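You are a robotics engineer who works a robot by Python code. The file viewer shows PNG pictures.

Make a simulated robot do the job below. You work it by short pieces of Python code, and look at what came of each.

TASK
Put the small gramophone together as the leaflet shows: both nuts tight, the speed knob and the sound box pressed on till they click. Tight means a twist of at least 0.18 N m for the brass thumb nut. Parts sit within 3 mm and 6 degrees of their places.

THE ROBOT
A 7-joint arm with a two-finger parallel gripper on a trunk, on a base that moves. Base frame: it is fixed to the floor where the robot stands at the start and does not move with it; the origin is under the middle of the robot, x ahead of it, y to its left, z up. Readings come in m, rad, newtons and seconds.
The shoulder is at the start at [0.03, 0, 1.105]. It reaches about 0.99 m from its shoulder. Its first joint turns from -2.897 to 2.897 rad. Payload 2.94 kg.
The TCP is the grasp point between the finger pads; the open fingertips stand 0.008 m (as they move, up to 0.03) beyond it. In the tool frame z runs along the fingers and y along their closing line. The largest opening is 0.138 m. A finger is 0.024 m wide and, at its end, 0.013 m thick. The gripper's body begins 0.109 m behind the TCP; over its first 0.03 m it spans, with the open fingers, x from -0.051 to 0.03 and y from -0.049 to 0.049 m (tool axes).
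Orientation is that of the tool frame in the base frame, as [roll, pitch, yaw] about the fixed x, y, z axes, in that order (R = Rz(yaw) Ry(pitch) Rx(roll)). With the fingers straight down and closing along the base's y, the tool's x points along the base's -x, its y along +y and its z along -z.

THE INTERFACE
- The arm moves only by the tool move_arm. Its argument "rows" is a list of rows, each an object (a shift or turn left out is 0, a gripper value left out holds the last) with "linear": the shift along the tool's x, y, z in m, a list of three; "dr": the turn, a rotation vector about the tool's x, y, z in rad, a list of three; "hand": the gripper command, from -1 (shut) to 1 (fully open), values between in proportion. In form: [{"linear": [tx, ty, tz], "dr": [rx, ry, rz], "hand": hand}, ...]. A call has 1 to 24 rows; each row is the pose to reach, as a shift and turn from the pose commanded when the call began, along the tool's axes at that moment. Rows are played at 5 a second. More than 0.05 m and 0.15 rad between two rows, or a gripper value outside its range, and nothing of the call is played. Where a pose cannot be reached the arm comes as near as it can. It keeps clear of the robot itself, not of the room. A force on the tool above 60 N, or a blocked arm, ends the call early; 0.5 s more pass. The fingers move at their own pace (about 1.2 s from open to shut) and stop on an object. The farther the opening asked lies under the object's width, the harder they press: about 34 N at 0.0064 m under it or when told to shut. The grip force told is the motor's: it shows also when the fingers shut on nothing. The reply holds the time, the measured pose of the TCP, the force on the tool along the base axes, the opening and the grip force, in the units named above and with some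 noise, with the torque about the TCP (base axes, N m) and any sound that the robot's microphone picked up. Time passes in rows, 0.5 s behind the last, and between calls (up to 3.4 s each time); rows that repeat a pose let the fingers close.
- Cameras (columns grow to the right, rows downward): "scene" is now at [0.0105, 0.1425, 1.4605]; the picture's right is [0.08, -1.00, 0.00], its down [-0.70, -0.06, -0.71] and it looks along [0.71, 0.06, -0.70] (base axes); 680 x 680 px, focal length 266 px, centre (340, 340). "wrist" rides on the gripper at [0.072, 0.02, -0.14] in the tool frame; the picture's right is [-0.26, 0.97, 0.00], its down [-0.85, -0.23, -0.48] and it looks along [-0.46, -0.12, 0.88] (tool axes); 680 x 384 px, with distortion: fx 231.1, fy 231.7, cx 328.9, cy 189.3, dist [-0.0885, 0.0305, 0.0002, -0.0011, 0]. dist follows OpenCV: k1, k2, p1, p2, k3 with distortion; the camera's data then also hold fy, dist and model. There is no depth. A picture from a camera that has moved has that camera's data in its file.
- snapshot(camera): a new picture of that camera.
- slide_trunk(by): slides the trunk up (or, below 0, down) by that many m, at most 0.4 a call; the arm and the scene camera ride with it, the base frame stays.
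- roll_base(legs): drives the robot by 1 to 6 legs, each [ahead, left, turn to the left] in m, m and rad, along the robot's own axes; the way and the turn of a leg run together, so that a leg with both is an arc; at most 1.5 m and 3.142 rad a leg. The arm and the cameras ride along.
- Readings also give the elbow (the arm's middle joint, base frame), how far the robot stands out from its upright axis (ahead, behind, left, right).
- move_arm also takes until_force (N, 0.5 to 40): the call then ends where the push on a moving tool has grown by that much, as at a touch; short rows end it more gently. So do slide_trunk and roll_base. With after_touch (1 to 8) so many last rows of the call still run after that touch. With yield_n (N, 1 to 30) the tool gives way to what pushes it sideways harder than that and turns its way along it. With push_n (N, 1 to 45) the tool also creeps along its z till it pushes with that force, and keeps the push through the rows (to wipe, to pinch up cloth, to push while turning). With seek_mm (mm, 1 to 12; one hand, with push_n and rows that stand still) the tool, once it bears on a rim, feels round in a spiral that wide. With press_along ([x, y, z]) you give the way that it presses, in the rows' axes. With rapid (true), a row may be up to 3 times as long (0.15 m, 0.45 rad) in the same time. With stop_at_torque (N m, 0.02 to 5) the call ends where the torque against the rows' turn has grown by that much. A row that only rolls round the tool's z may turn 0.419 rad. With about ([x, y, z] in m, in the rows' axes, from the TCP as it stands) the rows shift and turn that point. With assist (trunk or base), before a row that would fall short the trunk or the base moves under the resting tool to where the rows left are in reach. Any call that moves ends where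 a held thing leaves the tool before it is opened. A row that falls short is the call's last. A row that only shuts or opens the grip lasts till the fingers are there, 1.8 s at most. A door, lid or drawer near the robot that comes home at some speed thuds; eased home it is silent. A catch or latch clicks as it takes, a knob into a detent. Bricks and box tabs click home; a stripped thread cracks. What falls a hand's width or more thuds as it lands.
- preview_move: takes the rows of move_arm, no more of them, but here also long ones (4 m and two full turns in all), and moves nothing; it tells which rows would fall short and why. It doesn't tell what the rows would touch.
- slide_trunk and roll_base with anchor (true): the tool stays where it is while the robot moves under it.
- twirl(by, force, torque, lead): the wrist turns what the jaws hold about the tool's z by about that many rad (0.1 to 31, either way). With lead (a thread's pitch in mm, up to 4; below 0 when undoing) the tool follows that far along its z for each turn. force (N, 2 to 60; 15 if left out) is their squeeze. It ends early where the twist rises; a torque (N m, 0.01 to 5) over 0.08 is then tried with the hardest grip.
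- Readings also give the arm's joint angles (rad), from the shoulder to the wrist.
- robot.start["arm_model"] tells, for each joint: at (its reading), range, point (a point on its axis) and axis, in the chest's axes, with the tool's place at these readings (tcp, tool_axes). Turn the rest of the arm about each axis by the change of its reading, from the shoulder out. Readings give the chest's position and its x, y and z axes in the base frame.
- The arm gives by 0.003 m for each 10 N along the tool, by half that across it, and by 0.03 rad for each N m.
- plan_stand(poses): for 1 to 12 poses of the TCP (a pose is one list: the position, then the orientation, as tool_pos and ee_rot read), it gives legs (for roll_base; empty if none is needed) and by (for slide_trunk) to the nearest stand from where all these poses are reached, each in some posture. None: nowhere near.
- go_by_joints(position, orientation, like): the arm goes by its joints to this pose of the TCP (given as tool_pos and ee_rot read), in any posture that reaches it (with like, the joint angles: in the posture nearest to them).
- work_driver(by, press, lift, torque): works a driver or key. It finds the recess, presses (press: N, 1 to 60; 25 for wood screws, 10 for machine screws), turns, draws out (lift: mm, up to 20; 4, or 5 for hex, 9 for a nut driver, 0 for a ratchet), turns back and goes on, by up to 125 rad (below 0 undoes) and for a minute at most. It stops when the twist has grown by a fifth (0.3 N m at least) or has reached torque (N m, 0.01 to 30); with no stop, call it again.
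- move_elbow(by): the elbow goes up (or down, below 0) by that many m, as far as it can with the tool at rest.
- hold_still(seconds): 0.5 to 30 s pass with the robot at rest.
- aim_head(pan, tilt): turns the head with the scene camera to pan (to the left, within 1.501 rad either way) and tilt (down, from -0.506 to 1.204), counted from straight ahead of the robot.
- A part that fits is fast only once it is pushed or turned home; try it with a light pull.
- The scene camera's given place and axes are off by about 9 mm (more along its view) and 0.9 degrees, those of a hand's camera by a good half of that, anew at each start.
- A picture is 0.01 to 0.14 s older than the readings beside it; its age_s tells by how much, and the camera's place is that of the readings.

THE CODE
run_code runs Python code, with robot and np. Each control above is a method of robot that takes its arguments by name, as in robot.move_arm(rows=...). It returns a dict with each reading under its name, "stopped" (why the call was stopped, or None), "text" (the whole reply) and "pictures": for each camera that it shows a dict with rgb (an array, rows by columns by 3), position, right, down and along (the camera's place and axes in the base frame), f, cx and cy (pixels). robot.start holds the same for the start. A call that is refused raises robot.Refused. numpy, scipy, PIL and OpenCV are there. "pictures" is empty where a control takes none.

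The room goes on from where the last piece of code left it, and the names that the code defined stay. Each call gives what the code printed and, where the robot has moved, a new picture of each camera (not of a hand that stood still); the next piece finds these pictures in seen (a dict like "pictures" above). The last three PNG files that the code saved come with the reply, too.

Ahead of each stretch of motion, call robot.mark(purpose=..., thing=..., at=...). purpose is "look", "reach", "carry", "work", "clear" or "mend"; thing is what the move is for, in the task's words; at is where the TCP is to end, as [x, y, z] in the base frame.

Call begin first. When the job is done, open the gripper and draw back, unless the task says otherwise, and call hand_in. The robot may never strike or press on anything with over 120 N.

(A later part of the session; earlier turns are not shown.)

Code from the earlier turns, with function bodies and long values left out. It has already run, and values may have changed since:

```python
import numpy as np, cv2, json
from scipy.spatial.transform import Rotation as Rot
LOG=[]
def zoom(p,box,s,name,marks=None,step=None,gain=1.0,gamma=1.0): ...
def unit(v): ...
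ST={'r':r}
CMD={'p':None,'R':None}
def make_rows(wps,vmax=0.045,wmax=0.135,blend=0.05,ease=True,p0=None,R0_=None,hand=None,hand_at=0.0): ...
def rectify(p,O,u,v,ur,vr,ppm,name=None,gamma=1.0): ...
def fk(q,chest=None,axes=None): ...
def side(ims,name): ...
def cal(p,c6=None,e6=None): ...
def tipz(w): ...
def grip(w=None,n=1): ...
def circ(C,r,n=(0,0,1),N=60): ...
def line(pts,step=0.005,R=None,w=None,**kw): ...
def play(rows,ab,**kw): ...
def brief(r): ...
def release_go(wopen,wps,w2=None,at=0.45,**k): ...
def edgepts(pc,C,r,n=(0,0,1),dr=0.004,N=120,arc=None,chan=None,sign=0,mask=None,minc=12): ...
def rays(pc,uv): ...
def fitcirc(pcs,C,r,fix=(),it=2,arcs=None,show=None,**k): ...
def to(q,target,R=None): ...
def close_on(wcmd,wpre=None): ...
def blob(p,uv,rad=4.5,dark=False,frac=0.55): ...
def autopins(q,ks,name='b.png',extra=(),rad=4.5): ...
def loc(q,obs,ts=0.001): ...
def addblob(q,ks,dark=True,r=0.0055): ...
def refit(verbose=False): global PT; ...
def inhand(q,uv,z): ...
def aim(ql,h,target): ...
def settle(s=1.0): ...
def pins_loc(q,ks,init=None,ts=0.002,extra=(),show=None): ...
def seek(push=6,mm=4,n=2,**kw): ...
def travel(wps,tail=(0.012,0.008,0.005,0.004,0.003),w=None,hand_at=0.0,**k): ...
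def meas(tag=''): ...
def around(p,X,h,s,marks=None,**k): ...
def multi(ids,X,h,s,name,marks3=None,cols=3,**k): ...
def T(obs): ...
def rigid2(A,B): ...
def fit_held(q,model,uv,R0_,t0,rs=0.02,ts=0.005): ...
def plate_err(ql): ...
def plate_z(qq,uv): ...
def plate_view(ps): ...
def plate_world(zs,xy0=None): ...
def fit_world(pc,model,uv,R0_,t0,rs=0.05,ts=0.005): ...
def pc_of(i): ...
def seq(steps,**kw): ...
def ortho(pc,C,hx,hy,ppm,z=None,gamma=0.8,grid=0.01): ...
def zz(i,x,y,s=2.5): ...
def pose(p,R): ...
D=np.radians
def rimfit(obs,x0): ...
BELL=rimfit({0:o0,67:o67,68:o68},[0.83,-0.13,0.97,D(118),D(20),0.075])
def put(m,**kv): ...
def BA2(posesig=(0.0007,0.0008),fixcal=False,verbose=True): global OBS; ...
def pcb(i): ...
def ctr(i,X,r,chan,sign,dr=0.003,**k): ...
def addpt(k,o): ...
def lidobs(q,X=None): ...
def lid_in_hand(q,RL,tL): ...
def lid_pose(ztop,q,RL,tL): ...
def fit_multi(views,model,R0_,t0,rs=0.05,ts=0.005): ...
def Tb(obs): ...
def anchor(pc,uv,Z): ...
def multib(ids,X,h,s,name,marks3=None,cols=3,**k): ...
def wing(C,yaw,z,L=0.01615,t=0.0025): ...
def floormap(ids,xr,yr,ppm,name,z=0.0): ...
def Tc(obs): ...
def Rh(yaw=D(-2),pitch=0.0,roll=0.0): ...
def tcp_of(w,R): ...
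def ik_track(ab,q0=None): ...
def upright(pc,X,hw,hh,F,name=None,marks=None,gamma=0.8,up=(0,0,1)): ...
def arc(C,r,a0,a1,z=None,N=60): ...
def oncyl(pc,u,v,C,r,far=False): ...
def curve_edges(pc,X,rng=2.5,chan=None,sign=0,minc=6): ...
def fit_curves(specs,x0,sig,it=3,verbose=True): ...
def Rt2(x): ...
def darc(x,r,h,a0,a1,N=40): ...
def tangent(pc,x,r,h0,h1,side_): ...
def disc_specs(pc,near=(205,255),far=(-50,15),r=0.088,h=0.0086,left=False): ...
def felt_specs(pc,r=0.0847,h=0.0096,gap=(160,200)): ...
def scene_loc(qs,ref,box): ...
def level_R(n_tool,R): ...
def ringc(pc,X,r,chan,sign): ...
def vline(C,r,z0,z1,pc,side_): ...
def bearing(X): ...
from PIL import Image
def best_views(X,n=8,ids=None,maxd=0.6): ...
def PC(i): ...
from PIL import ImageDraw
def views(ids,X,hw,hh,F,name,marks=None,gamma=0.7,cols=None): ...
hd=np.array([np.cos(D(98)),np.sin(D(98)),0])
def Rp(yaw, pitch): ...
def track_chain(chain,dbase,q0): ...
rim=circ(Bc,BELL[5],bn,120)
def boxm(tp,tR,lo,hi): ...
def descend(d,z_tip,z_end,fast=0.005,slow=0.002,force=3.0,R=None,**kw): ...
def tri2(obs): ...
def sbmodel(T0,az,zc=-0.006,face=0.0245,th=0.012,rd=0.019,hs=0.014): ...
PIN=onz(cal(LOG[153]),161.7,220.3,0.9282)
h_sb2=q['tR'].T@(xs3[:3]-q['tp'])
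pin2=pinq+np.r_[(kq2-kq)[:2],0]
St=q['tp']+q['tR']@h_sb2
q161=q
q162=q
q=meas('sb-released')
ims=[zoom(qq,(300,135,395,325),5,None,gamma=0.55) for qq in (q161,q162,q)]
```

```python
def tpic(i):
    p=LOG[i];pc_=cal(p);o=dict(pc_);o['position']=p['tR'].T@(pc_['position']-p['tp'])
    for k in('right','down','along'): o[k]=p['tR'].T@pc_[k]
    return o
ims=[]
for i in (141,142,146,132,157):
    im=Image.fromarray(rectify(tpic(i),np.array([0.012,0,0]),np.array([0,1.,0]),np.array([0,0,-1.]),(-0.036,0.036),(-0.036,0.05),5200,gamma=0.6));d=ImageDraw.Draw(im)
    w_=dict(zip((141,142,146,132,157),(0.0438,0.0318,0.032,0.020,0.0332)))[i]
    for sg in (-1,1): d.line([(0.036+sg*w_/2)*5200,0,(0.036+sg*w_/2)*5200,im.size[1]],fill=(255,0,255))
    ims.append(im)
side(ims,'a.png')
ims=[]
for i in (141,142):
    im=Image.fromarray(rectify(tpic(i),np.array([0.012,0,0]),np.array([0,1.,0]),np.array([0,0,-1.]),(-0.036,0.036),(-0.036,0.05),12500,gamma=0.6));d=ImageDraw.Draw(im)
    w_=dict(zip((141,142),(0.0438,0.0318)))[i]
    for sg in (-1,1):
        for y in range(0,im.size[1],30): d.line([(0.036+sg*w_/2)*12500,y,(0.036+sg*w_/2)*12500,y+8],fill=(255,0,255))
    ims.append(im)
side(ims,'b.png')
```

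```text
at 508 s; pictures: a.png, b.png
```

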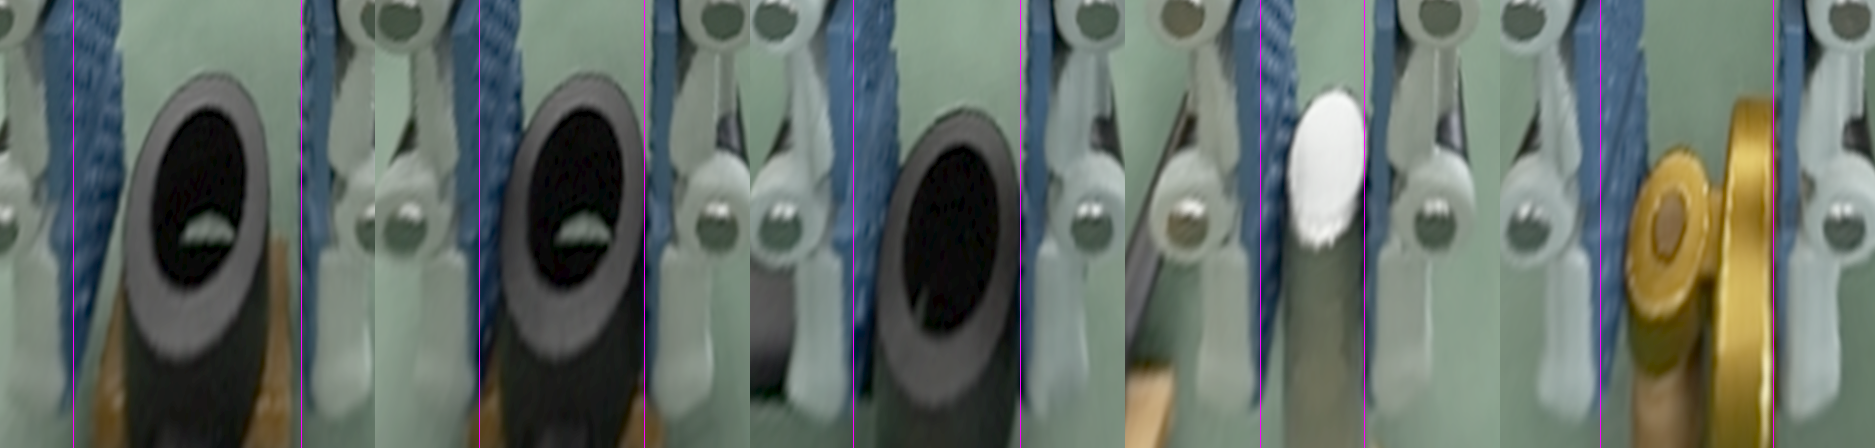

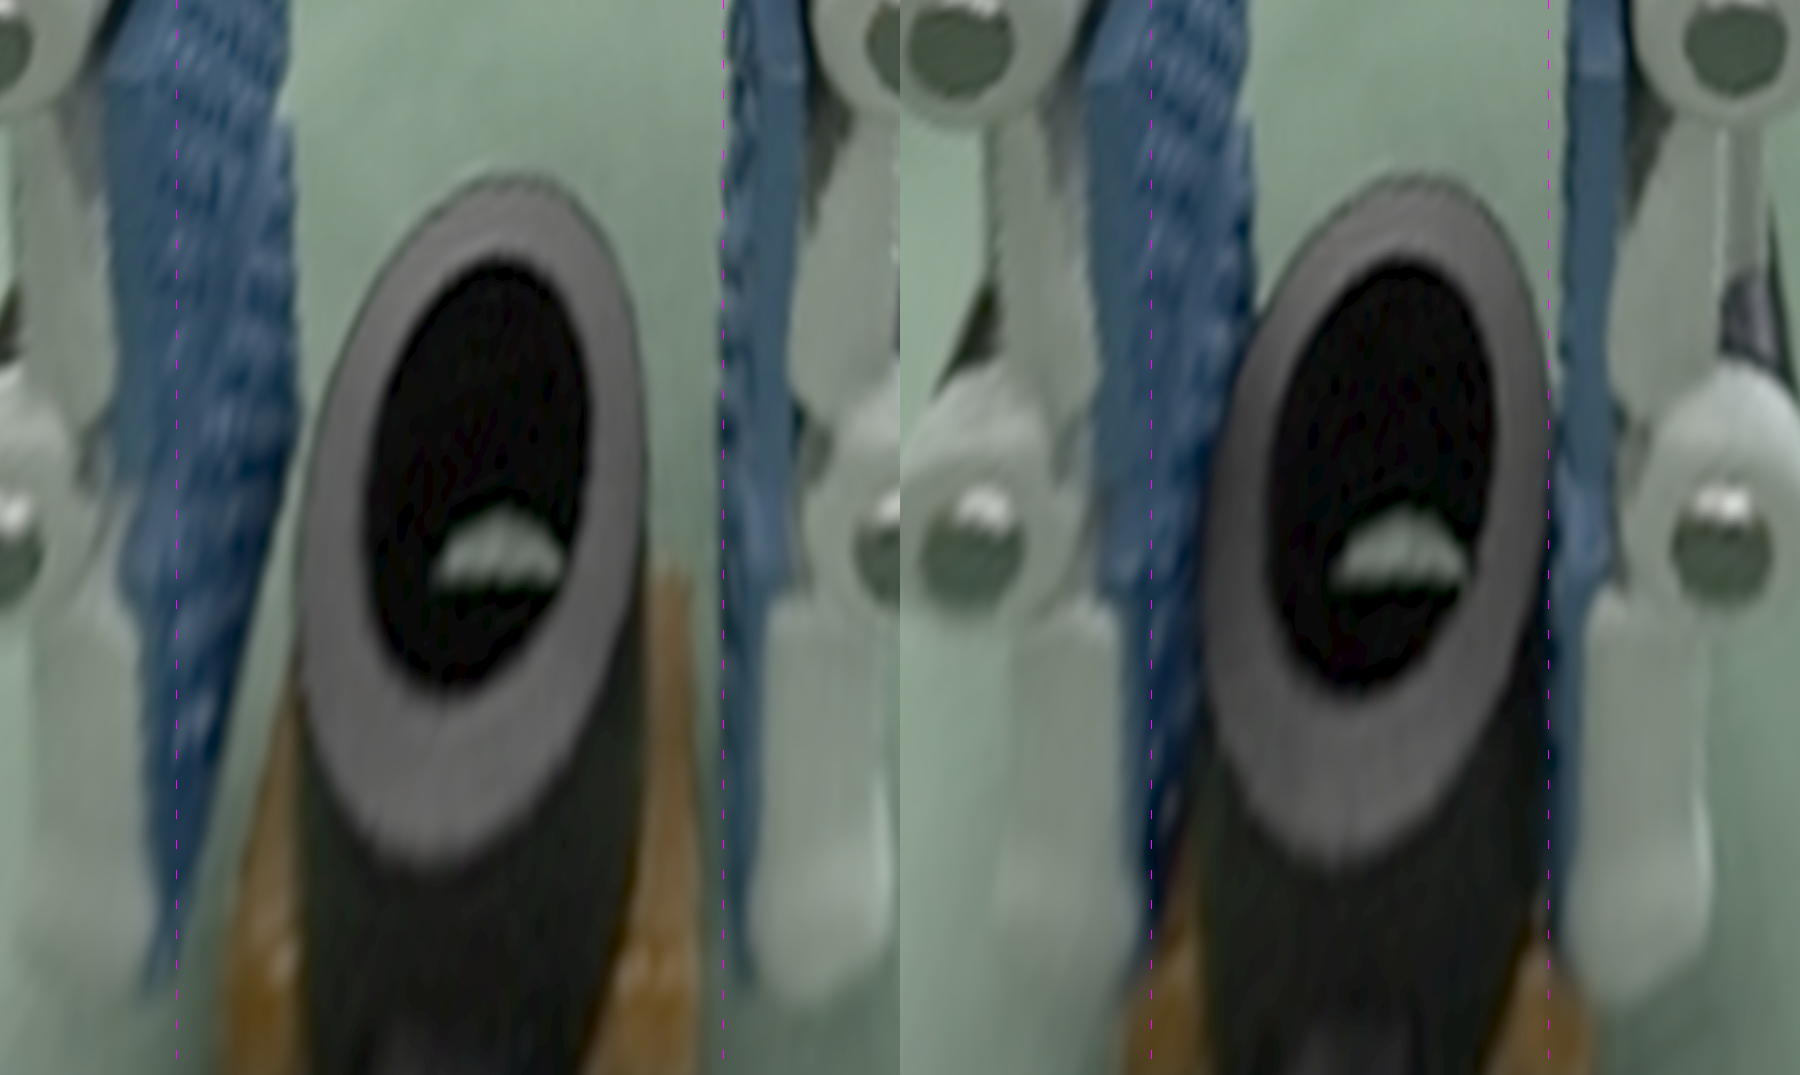

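```python
def Rq(yaw,pitch,roll=0.0):  # hand pitched down from level, closing line level, camera on top
    return Rp(yaw,pitch)@Rot.from_euler('z',np.pi+roll).as_matrix()
print(Rq(0,D(25)))
ph=D(24)
def tcp_for(G,R): return np.array(G)-R[:,2]*0.018
Ra_,Rb_=Rq(D(8),ph),Rq(D(23),ph)
G0=np.array([0.886,-0.264,0.8225]);G1=np.array([0.6243,0.092,0.9695])
chain=[(tcp_for(G0,Ra_)-Ra_[:,2]*0.07,Ra_),(tcp_for(G0,Ra_),Ra_),(tcp_for(G0,Ra_)+[0,0,0.05],Ra_),(np.array([0.78,-0.15,1.0]),Rq(D(13),ph)),(tcp_for(G1,Rb_)+[0,0,0.06],Rb_),(tcp_for(G1,Rb_),Rb_),(tcp_for(G1,Rb_)-Rb_[:,2]*0.07,Rb_)]
b_now=np.array(ST['r']['robot x, y, heading'])[:2]
for base in [b_now,(0.02,-0.2),(0.0,-0.15),(0.0,-0.28)]:
    for seed in ([0.5,1.0,0.3,1.7,-0.5,-0.6,-2.6],[0.3,1.0,0.0,1.7,-0.3,-0.6,2.9]):
        print(base);print(np.round(track_chain(chain,np.array(base)-b_now,seed),2))
P,_=fk(ST['r']['joint angles']);print(P)
```

```text
[[ 0.4226  0.      0.9063]
 [ 0.     -1.      0.    ]
 [ 0.9063  0.     -0.4226]]
[ 0.1029 -0.2049]
[[ 0.25  0.93 -0.    1.92 -0.45 -0.89 -3.    0.  ]
 [ 0.22  1.07  0.02  1.67 -0.44 -0.77 -2.97  0.  ]
 [ 0.23  0.95  0.03  1.72 -0.47 -0.71 -2.94  0.  ]
 [ 0.07  0.52  0.06  2.12 -0.33 -0.66 -3.    0.  ]
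 [-1.3   0.34 -0.71  2.41  0.19 -0.65 -3.    0.  ]
 [-1.22  0.54 -0.63  2.42  0.16 -0.82 -2.86  0.  ]
 [-1.36  0.33 -0.69  2.57  0.26 -0.83 -3.    0.03]]
[ 0.1029 -0.2049]
[[ 0.52  0.96  0.32  1.92 -0.42 -0.79  3.    0.  ]
 [ 0.46  1.11  0.34  1.67 -0.41 -0.68  3.    0.  ]
 [ 0.49  0.99  0.38  1.72 -0.39 -0.61  3.    0.  ]
 [ 0.4   0.56  0.45  2.12 -0.18 -0.61  2.98  0.  ]
 [-0.1   0.31  0.59  2.41  0.48 -0.77  2.74  0.  ]
 [-0.13  0.52  0.56  2.42  0.4  -0.97  2.76  0.  ]
 [-0.12  0.32  0.62  2.57  0.46 -0.97  2.83  0.03]]
(0.02, -0.2)
[[ 0.29  1.03  0.09  1.61 -0.5  -0.67 -2.96  0.  ]
 [ 0.26  1.21  0.12  1.3  -0.55 -0.53 -2.91  0.  ]
 [ 0.27  1.1   0.14  1.36 -0.57 -0.48 -2.88  0.  ]
 [ 0.12  0.67  0.13  1.82 -0.39 -0.5  -2.97  0.  ]
 [-0.85  0.41 -0.39  2.2   0.05 -0.58 -3.    0.  ]
 [-0.82  0.57 -0.36  2.2   0.05 -0.74 -2.95  0.  ]
 [-0.91  0.39 -0.42  2.41  0.08 -0.77 -3.    0.  ]]
(0.02, -0.2)
[[ 0.51  1.08  0.4   1.61 -0.44 -0.57  3.    0.  ]
 [ 0.45  1.26  0.44  1.3  -0.47 -0.43  3.    0.  ]
 [ 0.47  1.16  0.46  1.36 -0.44 -0.39  3.    0.  ]
 [ 0.37  0.72  0.45  1.82 -0.2  -0.45  2.96  0.  ]
 [-0.1   0.42  0.46  2.2   0.33 -0.64  2.76  0.  ]
 [-0.12  0.59  0.44  2.2   0.26 -0.8   2.78  0.  ]
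 [-0.08  0.4   0.48  2.41  0.28 -0.82  2.84  0.  ]]
(0.0, -0.15)
[[ 0.4   1.09  0.13  1.47 -0.68 -0.6  -2.86  0.  ]
 [ 0.36  1.28  0.18  1.13 -0.79 -0.45 -2.75  0.  ]
 [ 0.38  1.17  0.2   1.2  -0.83 -0.41 -2.71  0.  ]
 [ 0.25  0.72  0.17  1.73 -0.59 -0.47 -2.85  0.  ]
 [-0.53  0.38 -0.19  2.21 -0.11 -0.6  -3.    0.  ]
 [-0.53  0.54 -0.19  2.22 -0.09 -0.76 -3.    0.  ]
 [-0.6   0.37 -0.26  2.42 -0.1  -0.79 -3.    0.  ]]
(0.0, -0.15)
[[ 0.66  1.17  0.53  1.47 -0.6  -0.44  3.    0.  ]
 [ 0.59  1.38  0.63  1.13 -0.69 -0.28  3.    0.  ]
 [ 0.6   1.27  0.64  1.2  -0.64 -0.24  3.    0.  ]
 [ 0.53  0.79  0.55  1.73 -0.35 -0.37  2.98  0.  ]
 [ 0.11  0.43  0.53  2.21  0.15 -0.61  2.82  0.  ]
 [ 0.08  0.59  0.5   2.22  0.11 -0.77  2.8   0.  ]
 [ 0.15  0.41  0.55  2.42  0.09 -0.79  2.88  0.  ]]
(0.0, -0.28)
[[ 0.08  1.05  0.02  1.57 -0.3  -0.64 -3.    0.  ]
 [ 0.07  1.23  0.05  1.24 -0.33 -0.49 -2.96  0.  ]
 [ 0.08  1.12  0.06  1.3  -0.35 -0.44 -2.95  0.  ]
 [-0.14  0.71 -0.01  1.72 -0.18 -0.45 -3.    0.  ]
 [-1.05  0.55 -0.51  1.99  0.21 -0.46 -3.    0.  ]
 [-1.01  0.69 -0.46  1.99  0.2  -0.59 -2.94  0.  ]
 [-1.13  0.52 -0.52  2.21  0.25 -0.63 -3.    0.  ]]
(0.0, -0.28)
[[ 0.27  1.07  0.28  1.57 -0.23 -0.6   3.    0.  ]
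 [ 0.23  1.26  0.3   1.24 -0.25 -0.45  3.    0.  ]
 [ 0.23  1.15  0.31  1.3  -0.23 -0.4   3.    0.  ]
 [ 0.07  0.73  0.27  1.72 -0.   -0.44  2.94  0.  ]
 [-0.46  0.51  0.22  1.99  0.53 -0.58  2.69  0.  ]
 [-0.44  0.65  0.24  1.99  0.44 -0.71  2.77  0.  ]
 [-0.45  0.48  0.26  2.21  0.47 -0.75  2.79  0.  ]]
[[ 0.1315 -0.2045  0.965 ]
 [ 0.1315 -0.2045  1.105 ]
 [ 0.1694 -0.1852  1.2043]
 [ 0.2793 -0.1166  1.4232]
 [ 0.3509 -0.0369  1.376 ]
 [ 0.4643  0.1039  1.2212]
 [ 0.4646  0.104   1.1512]
 [ 0.4656  0.1043  0.9492]]
at 508 s; pictures: none, as the robot has not moved
```

```python
HG=np.array([0.886,-0.264,0.82])
def hmodel(F,tilt=0.0,r=0.0135):
    ax=np.array([0,0,1.])+hd*tilt
    return [circ(np.r_[F[:2],0.801],0.027),circ(np.r_[F[:2],0.801],r),circ(np.r_[F[:2],0.801]+ax*0.037,r)]
pk=views([128,130,132,145,147,154],HG,0.038,0.04,8000,'a.png',gamma=0.55,marks=hmodel(HG))
pk2=views([127,128,148,151,126,155],np.array([0.875,-0.19,0.93]),0.13,0.15,2400,'b.png',gamma=0.6,marks=[rim])
```

```text
at 508 s; pictures: a.png, b.png
```

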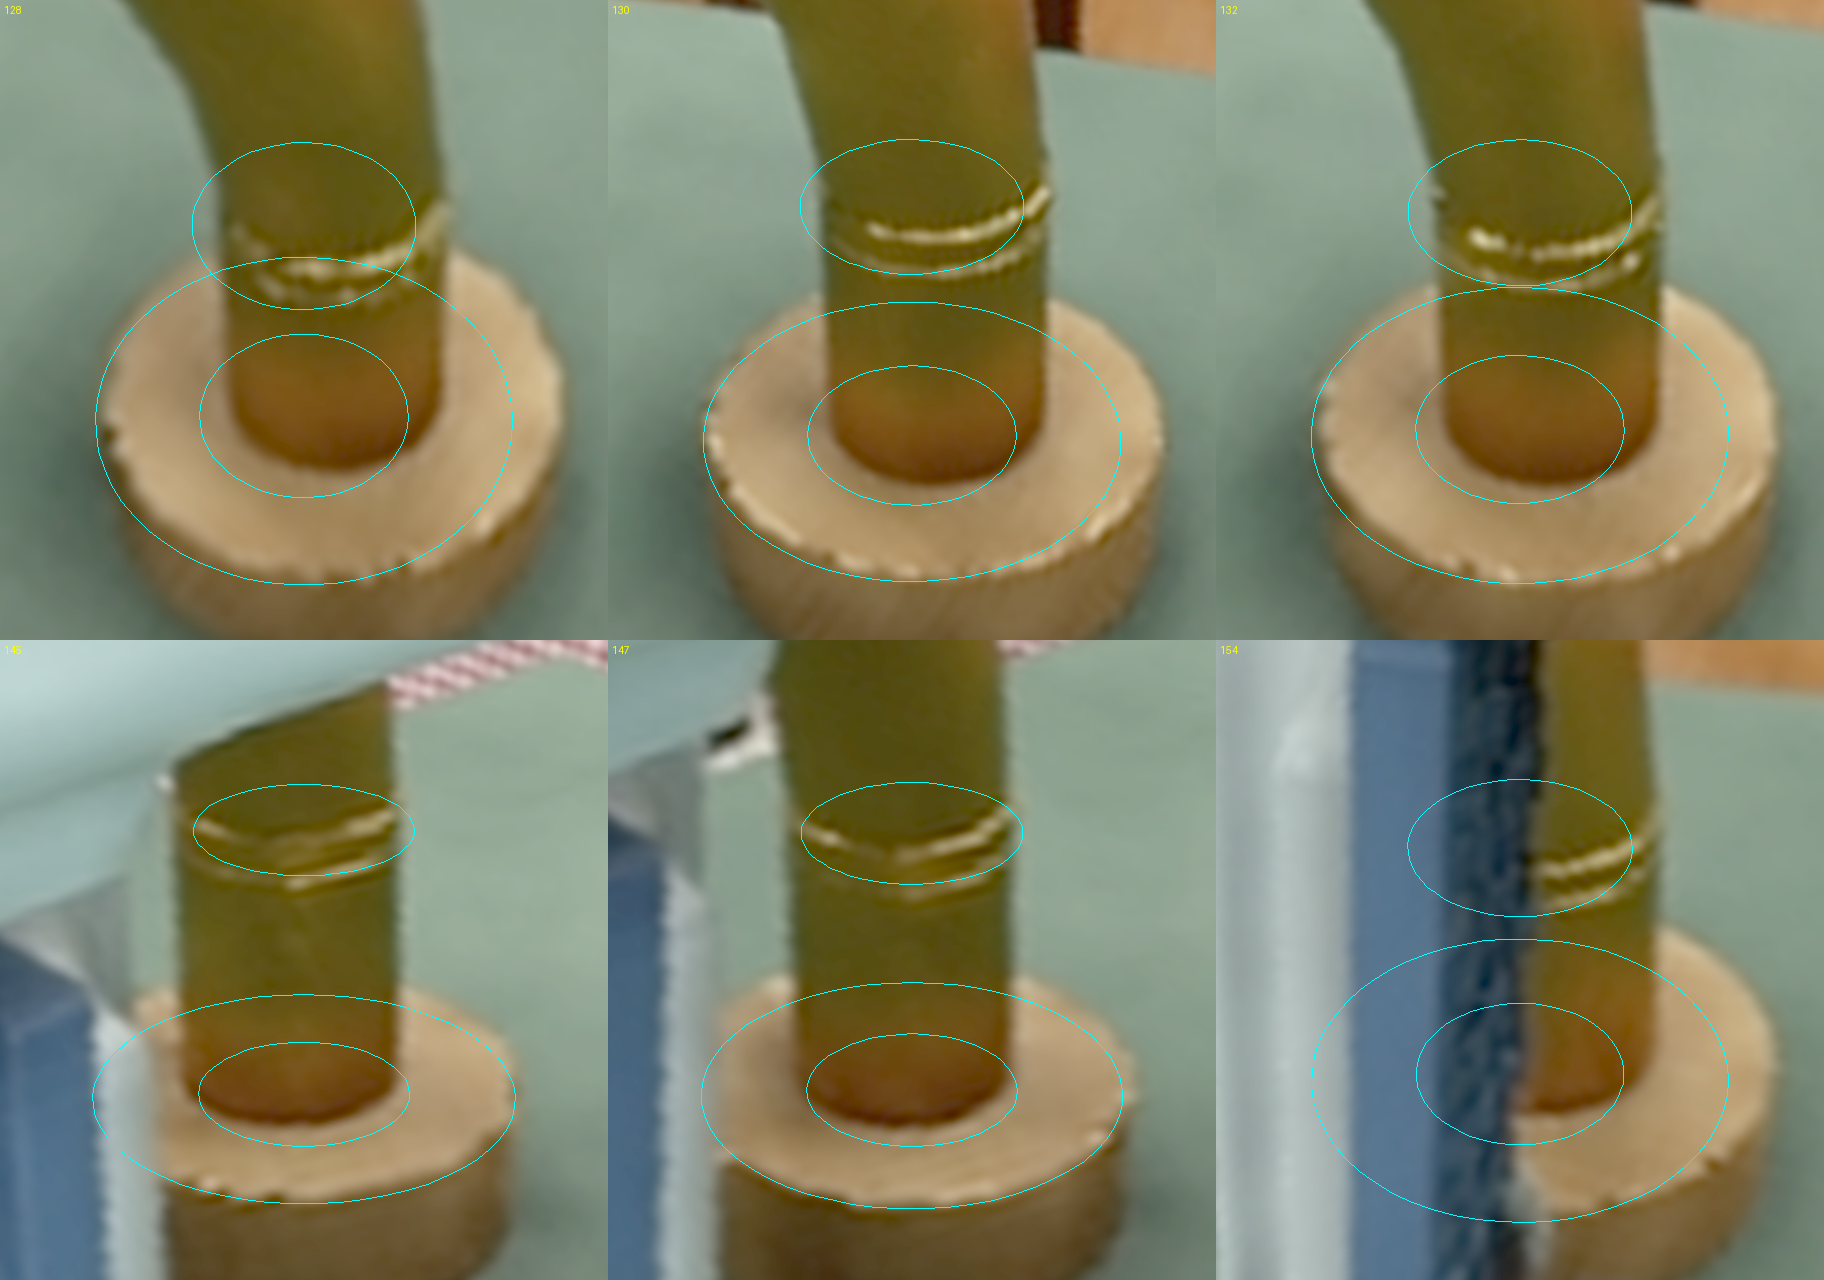

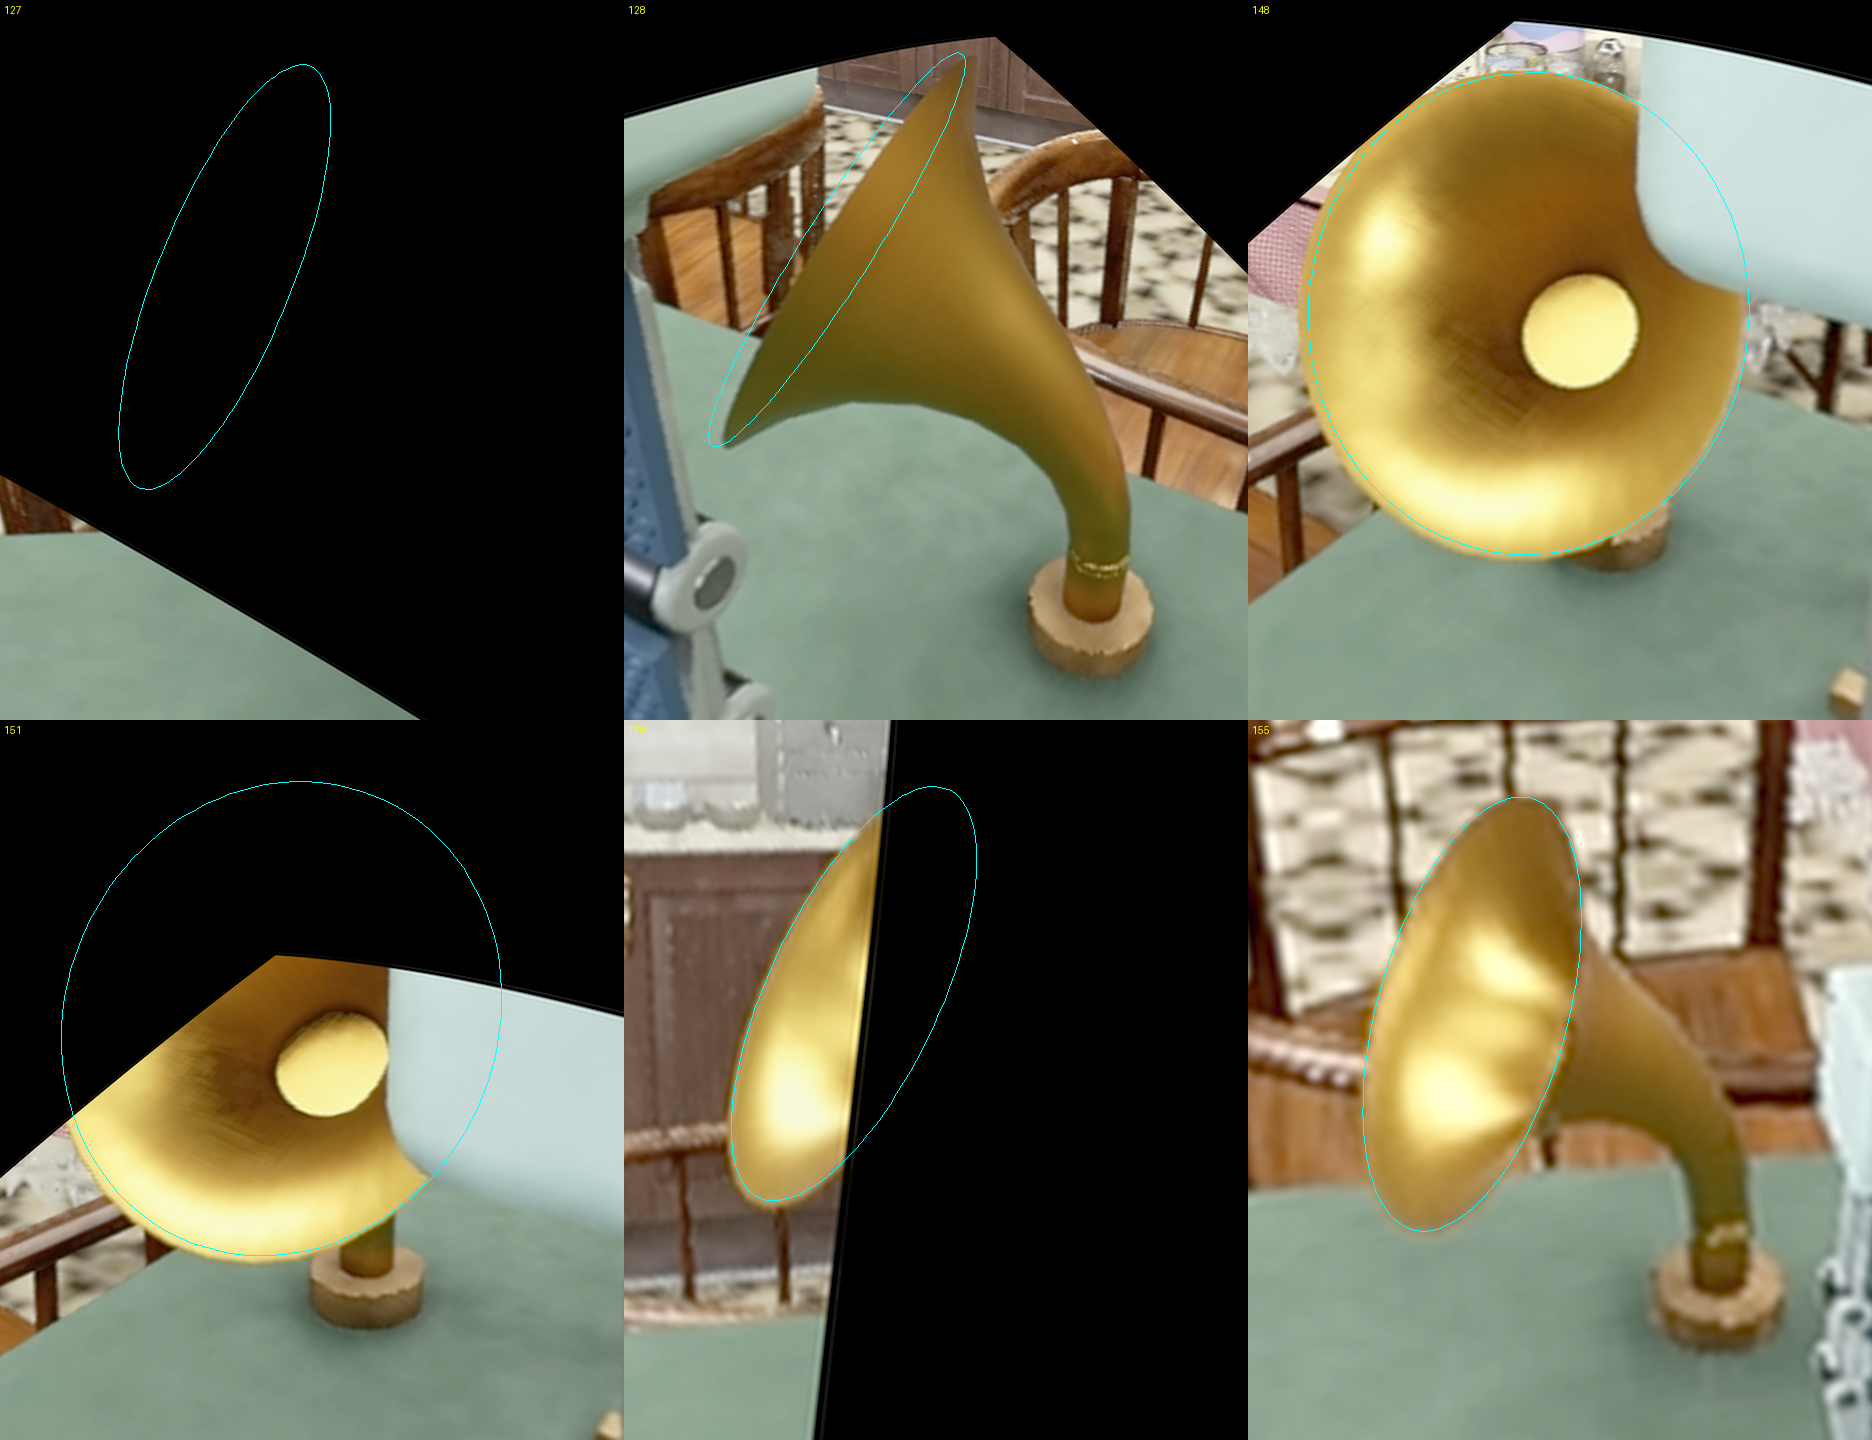

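```python
def cylsil(pc,B,ax,r,h0,h1,sg,N=12):
    v=B-pc['position'];v=v-ax*(v@ax);dd=np.linalg.norm(v);v/=dd;w_=np.cross(v,ax)
    o=-v*(r*r/dd)+sg*w_*r*np.sqrt(1-(r/dd)**2)
    return B+o+np.linspace(h0,h1,N)[:,None]*ax
def nearc(pc,C,r,half=70,N=20,ax=np.array([0,0,1.]),far=False):
    v=pc['position']-C;a0=np.arctan2(v[1],v[0])+(np.pi if far else 0);t=a0+np.radians(np.linspace(-half,half,N))
    P=np.c_[r*np.cos(t),r*np.sin(t),np.zeros(N)];P[:,2]=-(P[:,:2]@ax[:2]);return C+P
axf=lambda x:unit(np.array([x[3],x[4],1.]))
specs=[]
for i in (128,130,132,145,146,147):
    p=PC(i)
    specs+=[(p,lambda x,p=p:cylsil(p,x[:3],axf(x),x[5],0.004,0.034,1),{},0.5),(p,lambda x,p=p:cylsil(p,x[:3],axf(x),x[5],0.004,0.034,-1),{},0.5),(p,lambda x,p=p:nearc(p,x[:3],x[5],ax=axf(x)),{},0.5)]
xh=fit_curves(specs,[0.8885,-0.266,0.8025,0,0,0.0138],[0.01,0.01,0.01,0.05,0.05,0.003])
specs=[(PC(i),lambda x,p=PC(i):nearc(p,x[:3],x[3],half=100,N=30),{},0.5) for i in (128,130,132)]
xst=fit_curves(specs,[0.8885,-0.2665,0.802,0.030],[0.01,0.01,0.002,0.003])
```

```text
fit [ 0.8908 -0.2669  0.8006  0.0007  0.023   0.0142] +- [ 0.21  0.14  0.13 10.74  7.44  0.06] [(11, -0.24, 0.57), (12, -0.26, 0.1), (20, 0.1, 0.16), (12, 0.4, 0.36), (12, 0.4, 0.13), (20, 0.06, 0.23), (12, -0.32, 0.86), (12, -0.32, 0.18), (20, -0.36, 0.16), (12, 0.29, 0.09), (12, 0.34, 0.13), (20, 0.26, 0.19), (12, -0.13, 0.1), (12, -0.07, 0.13), (20, -0.04, 0.1), (12, -0.22, 0.12), (12, -0.19, 0.13), (20, -0.02, 0.12)]
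fit [ 0.8909 -0.2666  0.7995  0.0294] +- [1.2  0.25 1.19 0.2 ] [(30, 0.06, 0.32), (30, 0.13, 0.38), (30, -0.32, 0.35)]
at 508 s; pictures: none, as the robot has not moved
```

```python
def bellc(x,N=120):
    n=np.array([np.cos(x[3])*np.cos(x[4]),np.sin(x[3])*np.cos(x[4]),np.sin(x[4])])
    a_=unit(np.cross([0,0,1.],n));b_=np.cross(n,a_);t=np.linspace(0,2*np.pi,N,endpoint=False)
    return x[:3]+x[5]*(np.cos(t)[:,None]*a_+np.sin(t)[:,None]*b_)   # t=0: toward -x side, t=90: top
def bsel(x,a0,a1): 
    P=bellc(x,120);idx=np.arange(int(a0/3),int(a1/3))%120;return P[idx]
specs=[(PC(128),lambda x:bsel(x,110,250),{'rng':6.0},1.0),(PC(148),lambda x:bsel(x,80,125),{'rng':4.0},1.0),(PC(148),lambda x:bsel(x,165,260),{'rng':4.0},1.0),(PC(148),lambda x:bsel(x,300,350),{'rng':4.0},1.0),
       (PC(151),lambda x:bsel(x,210,265),{'rng':4.0},1.0),(PC(151),lambda x:bsel(x,290,315),{'rng':4.0},1.0),(PC(155),lambda x:bsel(x,80,290),{'rng':2.0},0.5),(PC(129),lambda x:bsel(x,80,290),{'rng':2.0},0.5),(PC(126),lambda x:bsel(x,150,290),{'rng':2.0},0.7),(PC(117),lambda x:bsel(x,-70,70),{'rng':2.0},0.7)]
x0=BELL.copy();x0[:3]+=[0.001,-0.002,-0.001]
xb=fit_curves(specs,x0,[0.01,0.01,0.01,0.1,0.1,0.005],it=5)
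print(np.degrees(xb[3:5]),'foot->bell',np.degrees(np.arctan2(*(xb[:3]-xh[:3])[[1,0]])),np.linalg.norm((xb[:3]-xh[:3])[:2]))
pk2=views([117,128,148,151,126,155],np.array([0.875,-0.19,0.93]),0.13,0.15,2400,'b.png',gamma=0.6,marks=[np.r_[bellc(xb),bellc(xb)[:1]]])
```

```text
fit [ 0.8756 -0.1517  0.9681  1.7141  0.4739  0.0918] +- [0.29 0.17 0.18 3.14 2.85 0.13] [(12, 0.39, 2.91), (15, -0.28, 1.06), (31, -0.04, 0.85), (14, -0.09, 0.72), (15, 0.6, 0.4), (9, -0.03, 0.34), (70, 0.11, 0.42), (70, 0.17, 0.43), (46, -0.23, 0.15), (46, -0.14, 0.66)]
[98.2132 27.1527] foot->bell 97.52649264010608 0.11614271130123328
at 508 s; pictures: b.png
```

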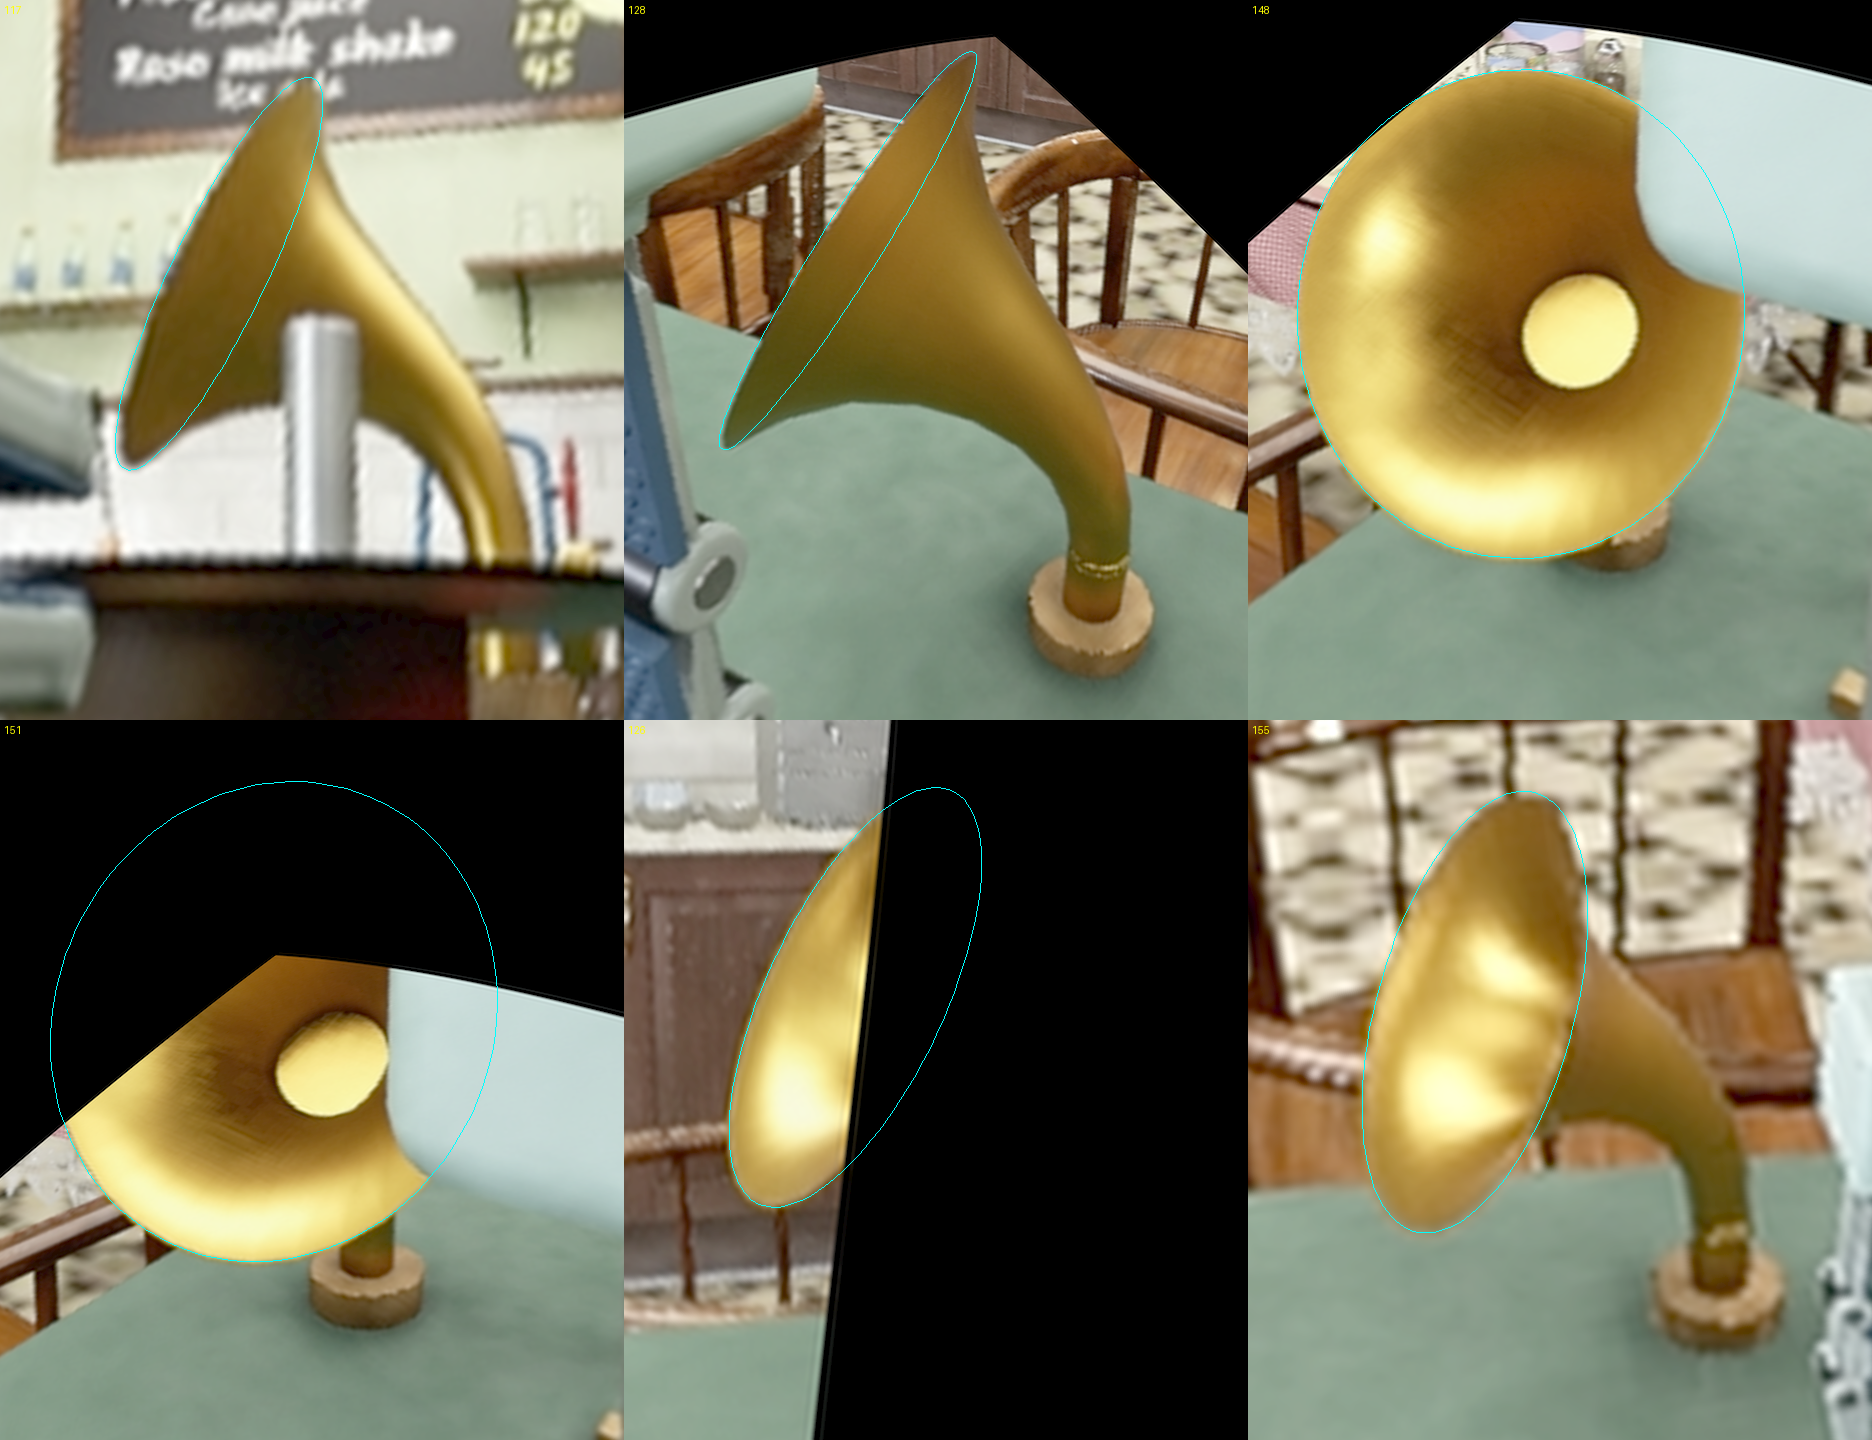

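```python
ph=D(30);azh=D(97.8);azt=D(113.0)
Ra_,Rb_=Rp(azh-np.pi/2,ph),Rp(azt-np.pi/2,ph)
G0=np.array([0.8908,-0.2664,0.8225]);G1=np.array([0.6243,0.092,0.970])
def tcp_for(G,R): return np.array(G)-R[:,2]*0.017
T0_,T1_=tcp_for(G0,Ra_),tcp_for(G1,Rb_)
far_=T0_-Ra_[:,2]*0.15
chain=[(far_,Ra_),(T0_,Ra_),(T0_+[0,0,0.05],Ra_),(np.array([0.79,-0.16,1.0]),Rp(D(13),ph)),(T1_+[0,0,0.06],Rb_),(T1_,Rb_),(T1_-Rb_[:,2]*0.05,Rb_)]
for seed in ([0.5,0.8,0.4,2.1,-0.4,-0.7,0.0],[0.7,0.8,0.7,2.1,-0.1,-0.7,-0.5]):
    tc=track_chain(chain,[0,0],seed);print(np.round(tc,2))
print(robot.plan_stand(poses=[list(map(float,p))+Rot.from_matrix(R).as_euler('xyz').tolist() for p,R in chain])['text'])
pr=np.array([0.47,0.075,1.04])
q_up=ik_track([(CMD['p']+(pr-CMD['p'])*t,CMD['R']) for t in (0.3,0.6,1)])[-1,:7];print(q_up)
for seed in ([0.5,0.8,0.4,2.1,-0.4,-0.7,0.0],[0.7,0.8,0.7,2.1,-0.1,-0.7,-0.5]):
    qt=ik_track([(far_,Ra_)]*4,seed)[-1];print(qt)
    for t in np.linspace(0,1,11):
        P,Rk=fk(q_up+(qt[:7]-q_up)*t);print(round(t,1),P[-1]+Rk[:,2]*0.03,Rk[:,2],P[-1]+Rk@[0.1,0.018,-0.15])
```

```text
[[ 0.58  0.71  0.32  2.13 -0.46 -0.67 -0.05  0.  ]
 [ 0.42  1.06  0.3   1.62 -0.4  -0.51 -0.07  0.  ]
 [ 0.44  0.95  0.33  1.67 -0.4  -0.44 -0.05  0.  ]
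 [ 0.35  0.53  0.38  2.04 -0.26 -0.42 -0.04  0.  ]
 [-0.3   0.23  0.36  2.35  0.54 -0.54 -0.42  0.  ]
 [-0.29  0.41  0.37  2.37  0.44 -0.73 -0.34  0.  ]
 [-0.3   0.25  0.4   2.5   0.48 -0.7  -0.32  0.  ]]
[[ 0.88  0.83  0.68  2.13 -0.26 -0.58 -0.45  0.  ]
 [ 0.62  1.15  0.59  1.62 -0.21 -0.45 -0.5   0.  ]
 [ 0.63  1.03  0.6   1.67 -0.17 -0.39 -0.49  0.  ]
 [ 0.6   0.61  0.69  2.04  0.01 -0.4  -0.44  0.  ]
 [ 0.06  0.28  0.75  2.35  0.64 -0.6  -0.58  0.  ]
 [ 0.02  0.49  0.73  2.37  0.53 -0.81 -0.55  0.  ]
 [ 0.06  0.32  0.79  2.5   0.57 -0.76 -0.48  0.  ]]
legs: []
by: 0.0
[-0.3731  0.2382  0.3536  1.8404 -0.0945  1.0755  0.8058]
[ 0.5771  0.7128  0.3176  2.1297 -0.4553 -0.6671 -0.0536  0.0001]
0.0 [0.4701 0.075  1.01  ] [ 0.0035  0.0015 -1.    ] [0.3701 0.0959 1.1897]
0.1 [0.5264 0.0582 0.9824] [ 0.0887  0.0569 -0.9944] [0.4112 0.0683 1.1537]
0.2 [0.5789 0.0343 0.958 ] [ 0.179   0.1017 -0.9786] [0.4482 0.0356 1.1182]
0.3 [0.6263 0.0045 0.937 ] [ 0.2719  0.1362 -0.9526] [ 0.4806 -0.0012  1.0836]
0.4 [ 0.6678 -0.0301  0.9194] [ 0.3655  0.1612 -0.9167] [ 0.5081 -0.0411  1.0501]
0.5 [ 0.7029 -0.0683  0.9053] [ 0.4581  0.177  -0.8711] [ 0.5304 -0.0831  1.0182]
0.6 [ 0.731  -0.1091  0.8949] [ 0.5483  0.1841 -0.8157] [ 0.5474 -0.1261  0.9883]
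0.7 [ 0.7522 -0.1515  0.8881] [ 0.6349  0.1822 -0.7508] [ 0.5594 -0.1692  0.9606]
0.8 [ 0.7663 -0.1949  0.8852] [ 0.7164  0.1709 -0.6764] [ 0.5665 -0.2117  0.9355]
0.9 [ 0.7733 -0.2388  0.8861] [ 0.7914  0.1496 -0.5927] [ 0.5689 -0.253   0.9133]
1.0 [ 0.7732 -0.2825  0.891 ] [ 0.858   0.1175 -0.5   ] [ 0.5668 -0.2926  0.8944]
[ 0.8794  0.8279  0.6759  2.1295 -0.2631 -0.5793 -0.4479  0.    ]
0.0 [0.4701 0.075  1.01  ] [ 0.0035  0.0015 -1.    ] [0.3701 0.0959 1.1897]
0.1 [0.5187 0.0624 0.9785] [ 0.0582  0.07   -0.9958] [0.4081 0.067  1.1531]
0.2 [0.5644 0.0437 0.9503] [ 0.123   0.1336 -0.9834] [0.4422 0.0335 1.1166]
0.3 [0.6068 0.0196 0.9257] [ 0.1979  0.1899 -0.9617] [ 0.4718 -0.0033  1.0806]
0.4 [ 0.6453 -0.0095  0.9055] [ 0.2823  0.2362 -0.9298] [ 0.4971 -0.0424  1.0457]
0.5 [ 0.6798 -0.0434  0.8899] [ 0.3753  0.2693 -0.8869] [ 0.5181 -0.0828  1.0125]
0.6 [ 0.7099 -0.0818  0.8794] [ 0.4749  0.2854 -0.8325] [ 0.5352 -0.1239  0.9816]
0.7 [ 0.7351 -0.1249  0.8743] [ 0.578   0.2811 -0.7661] [ 0.5486 -0.1653  0.9537]
0.8 [ 0.7548 -0.1727  0.8746] [ 0.6801  0.2531 -0.688 ] [ 0.5585 -0.2071  0.9296]
0.9 [ 0.7679 -0.2253  0.8803] [ 0.7757  0.1989 -0.5989] [ 0.5647 -0.2495  0.9097]
1.0 [ 0.7733 -0.2825  0.891 ] [ 0.858   0.1175 -0.5   ] [ 0.5668 -0.2926  0.8944]
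at 508 s; pictures: scene, wrist
```

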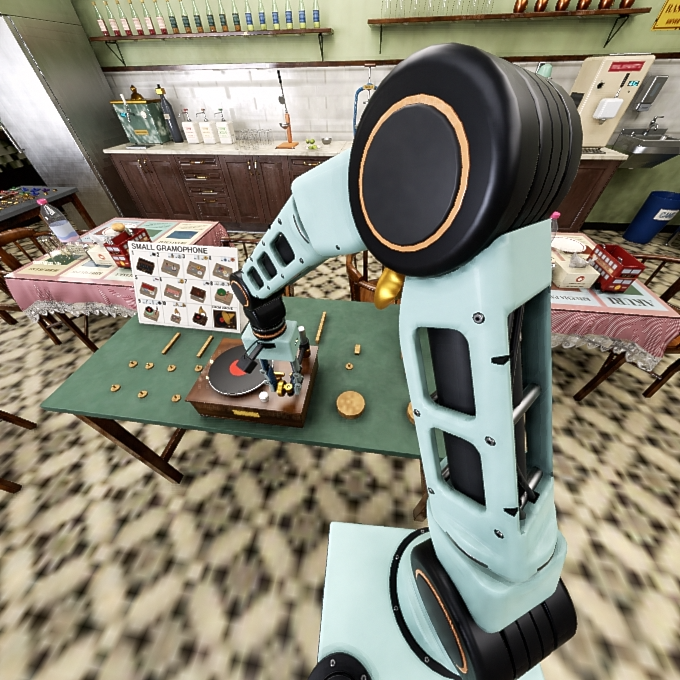

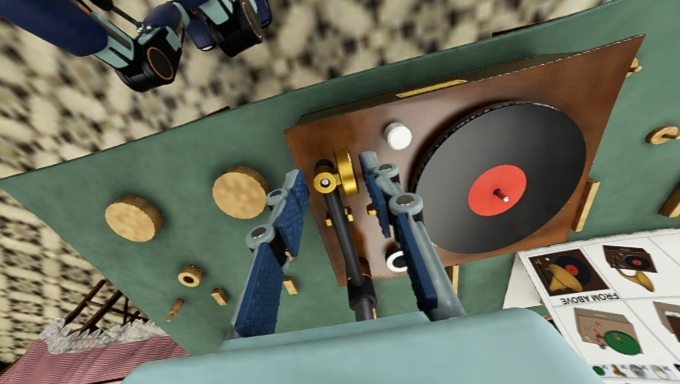

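```python
p0=CMD['p'].copy();pr=np.array([0.54,-0.20,0.985]);Rr_=Rp(D(3),D(78))
wps=[(p0+[0,0,0.06],CMD['R'],0.02),(pr,Rr_)]
rows,ab=make_rows(wps,vmax=0.045);print(len(rows),robot.preview_move(rows=rows)['text']);print(np.array([a_[0] for a_ in ab]))
q_up=ik_track(ab)[-1,:7];print(q_up)
rimn=bellc(xb)
qt=ik_track([(far_,Ra_)]*4,[0.62,0.8,0.45,2.1,-0.35,-0.7,-0.1])[-1];print(qt)
for t in np.linspace(0,1,11):
    P,Rk=fk(q_up+(qt[:7]-q_up)*t);tip=P[-1]+Rk[:,2]*0.03;print(round(t,1),tip,Rk[:,2],P[-1]+Rk@[0.1,0.018,-0.15],np.linalg.norm(rimn-tip,axis=1).min().round(3))
```

```text
10 every row is in reach
[[ 0.4662  0.1042  0.9666]
 [ 0.467   0.1009  1.0016]
 [ 0.4771  0.0593  1.0053]
 [ 0.4876  0.0161  1.0019]
 [ 0.4981 -0.0271  0.9985]
 [ 0.5085 -0.0703  0.9951]
 [ 0.519  -0.1136  0.9918]
 [ 0.5295 -0.1568  0.9884]
 [ 0.5365 -0.1856  0.9861]
 [ 0.54   -0.2     0.985 ]]
[ 0.1052  0.0982  0.1022  2.2065 -0.0013  0.6282 -0.0439]
[ 0.6573  0.733   0.4109  2.1295 -0.4174 -0.6424 -0.14    0.    ]
0.0 [ 0.5462 -0.1997  0.9557] [ 0.2076  0.0109 -0.9781] [ 0.4102 -0.1888  1.1109] 0.241
0.1 [ 0.5776 -0.2148  0.9407] [ 0.278  -0.0047 -0.9606] [ 0.4305 -0.2029  1.0855] 0.215
0.2 [ 0.6071 -0.2281  0.9269] [ 0.3476 -0.0118 -0.9376] [ 0.4497 -0.2169  1.0604] 0.193
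0.3 [ 0.6348 -0.2395  0.9144] [ 0.4166 -0.0105 -0.909 ] [ 0.4677 -0.2304  1.0358] 0.175
0.4 [ 0.6607 -0.2489  0.9035] [ 0.4849 -0.0015 -0.8746] [ 0.4847 -0.243   1.0118] 0.162
0.5 [ 0.6847 -0.2565  0.8945] [ 0.5523  0.014  -0.8335] [ 0.5006 -0.2545  0.9885] 0.153
0.6 [ 0.7067 -0.2627  0.8878] [ 0.6185  0.0342 -0.785 ] [ 0.5156 -0.2647  0.9664] 0.147
0.7 [ 0.7267 -0.2677  0.8837] [ 0.683   0.0572 -0.7282] [ 0.5296 -0.2735  0.9455] 0.143
0.8 [ 0.7446 -0.2722  0.8827] [ 0.745   0.0806 -0.6621] [ 0.5428 -0.281   0.9264] 0.141
0.9 [ 0.7602 -0.2769  0.8851] [ 0.8038  0.1016 -0.5862] [ 0.5552 -0.2873  0.9092] 0.14
1.0 [ 0.7732 -0.2825  0.891 ] [ 0.858   0.1175 -0.5   ] [ 0.5668 -0.2926  0.8944] 0.14
at 508 s; pictures: scene, wrist
```

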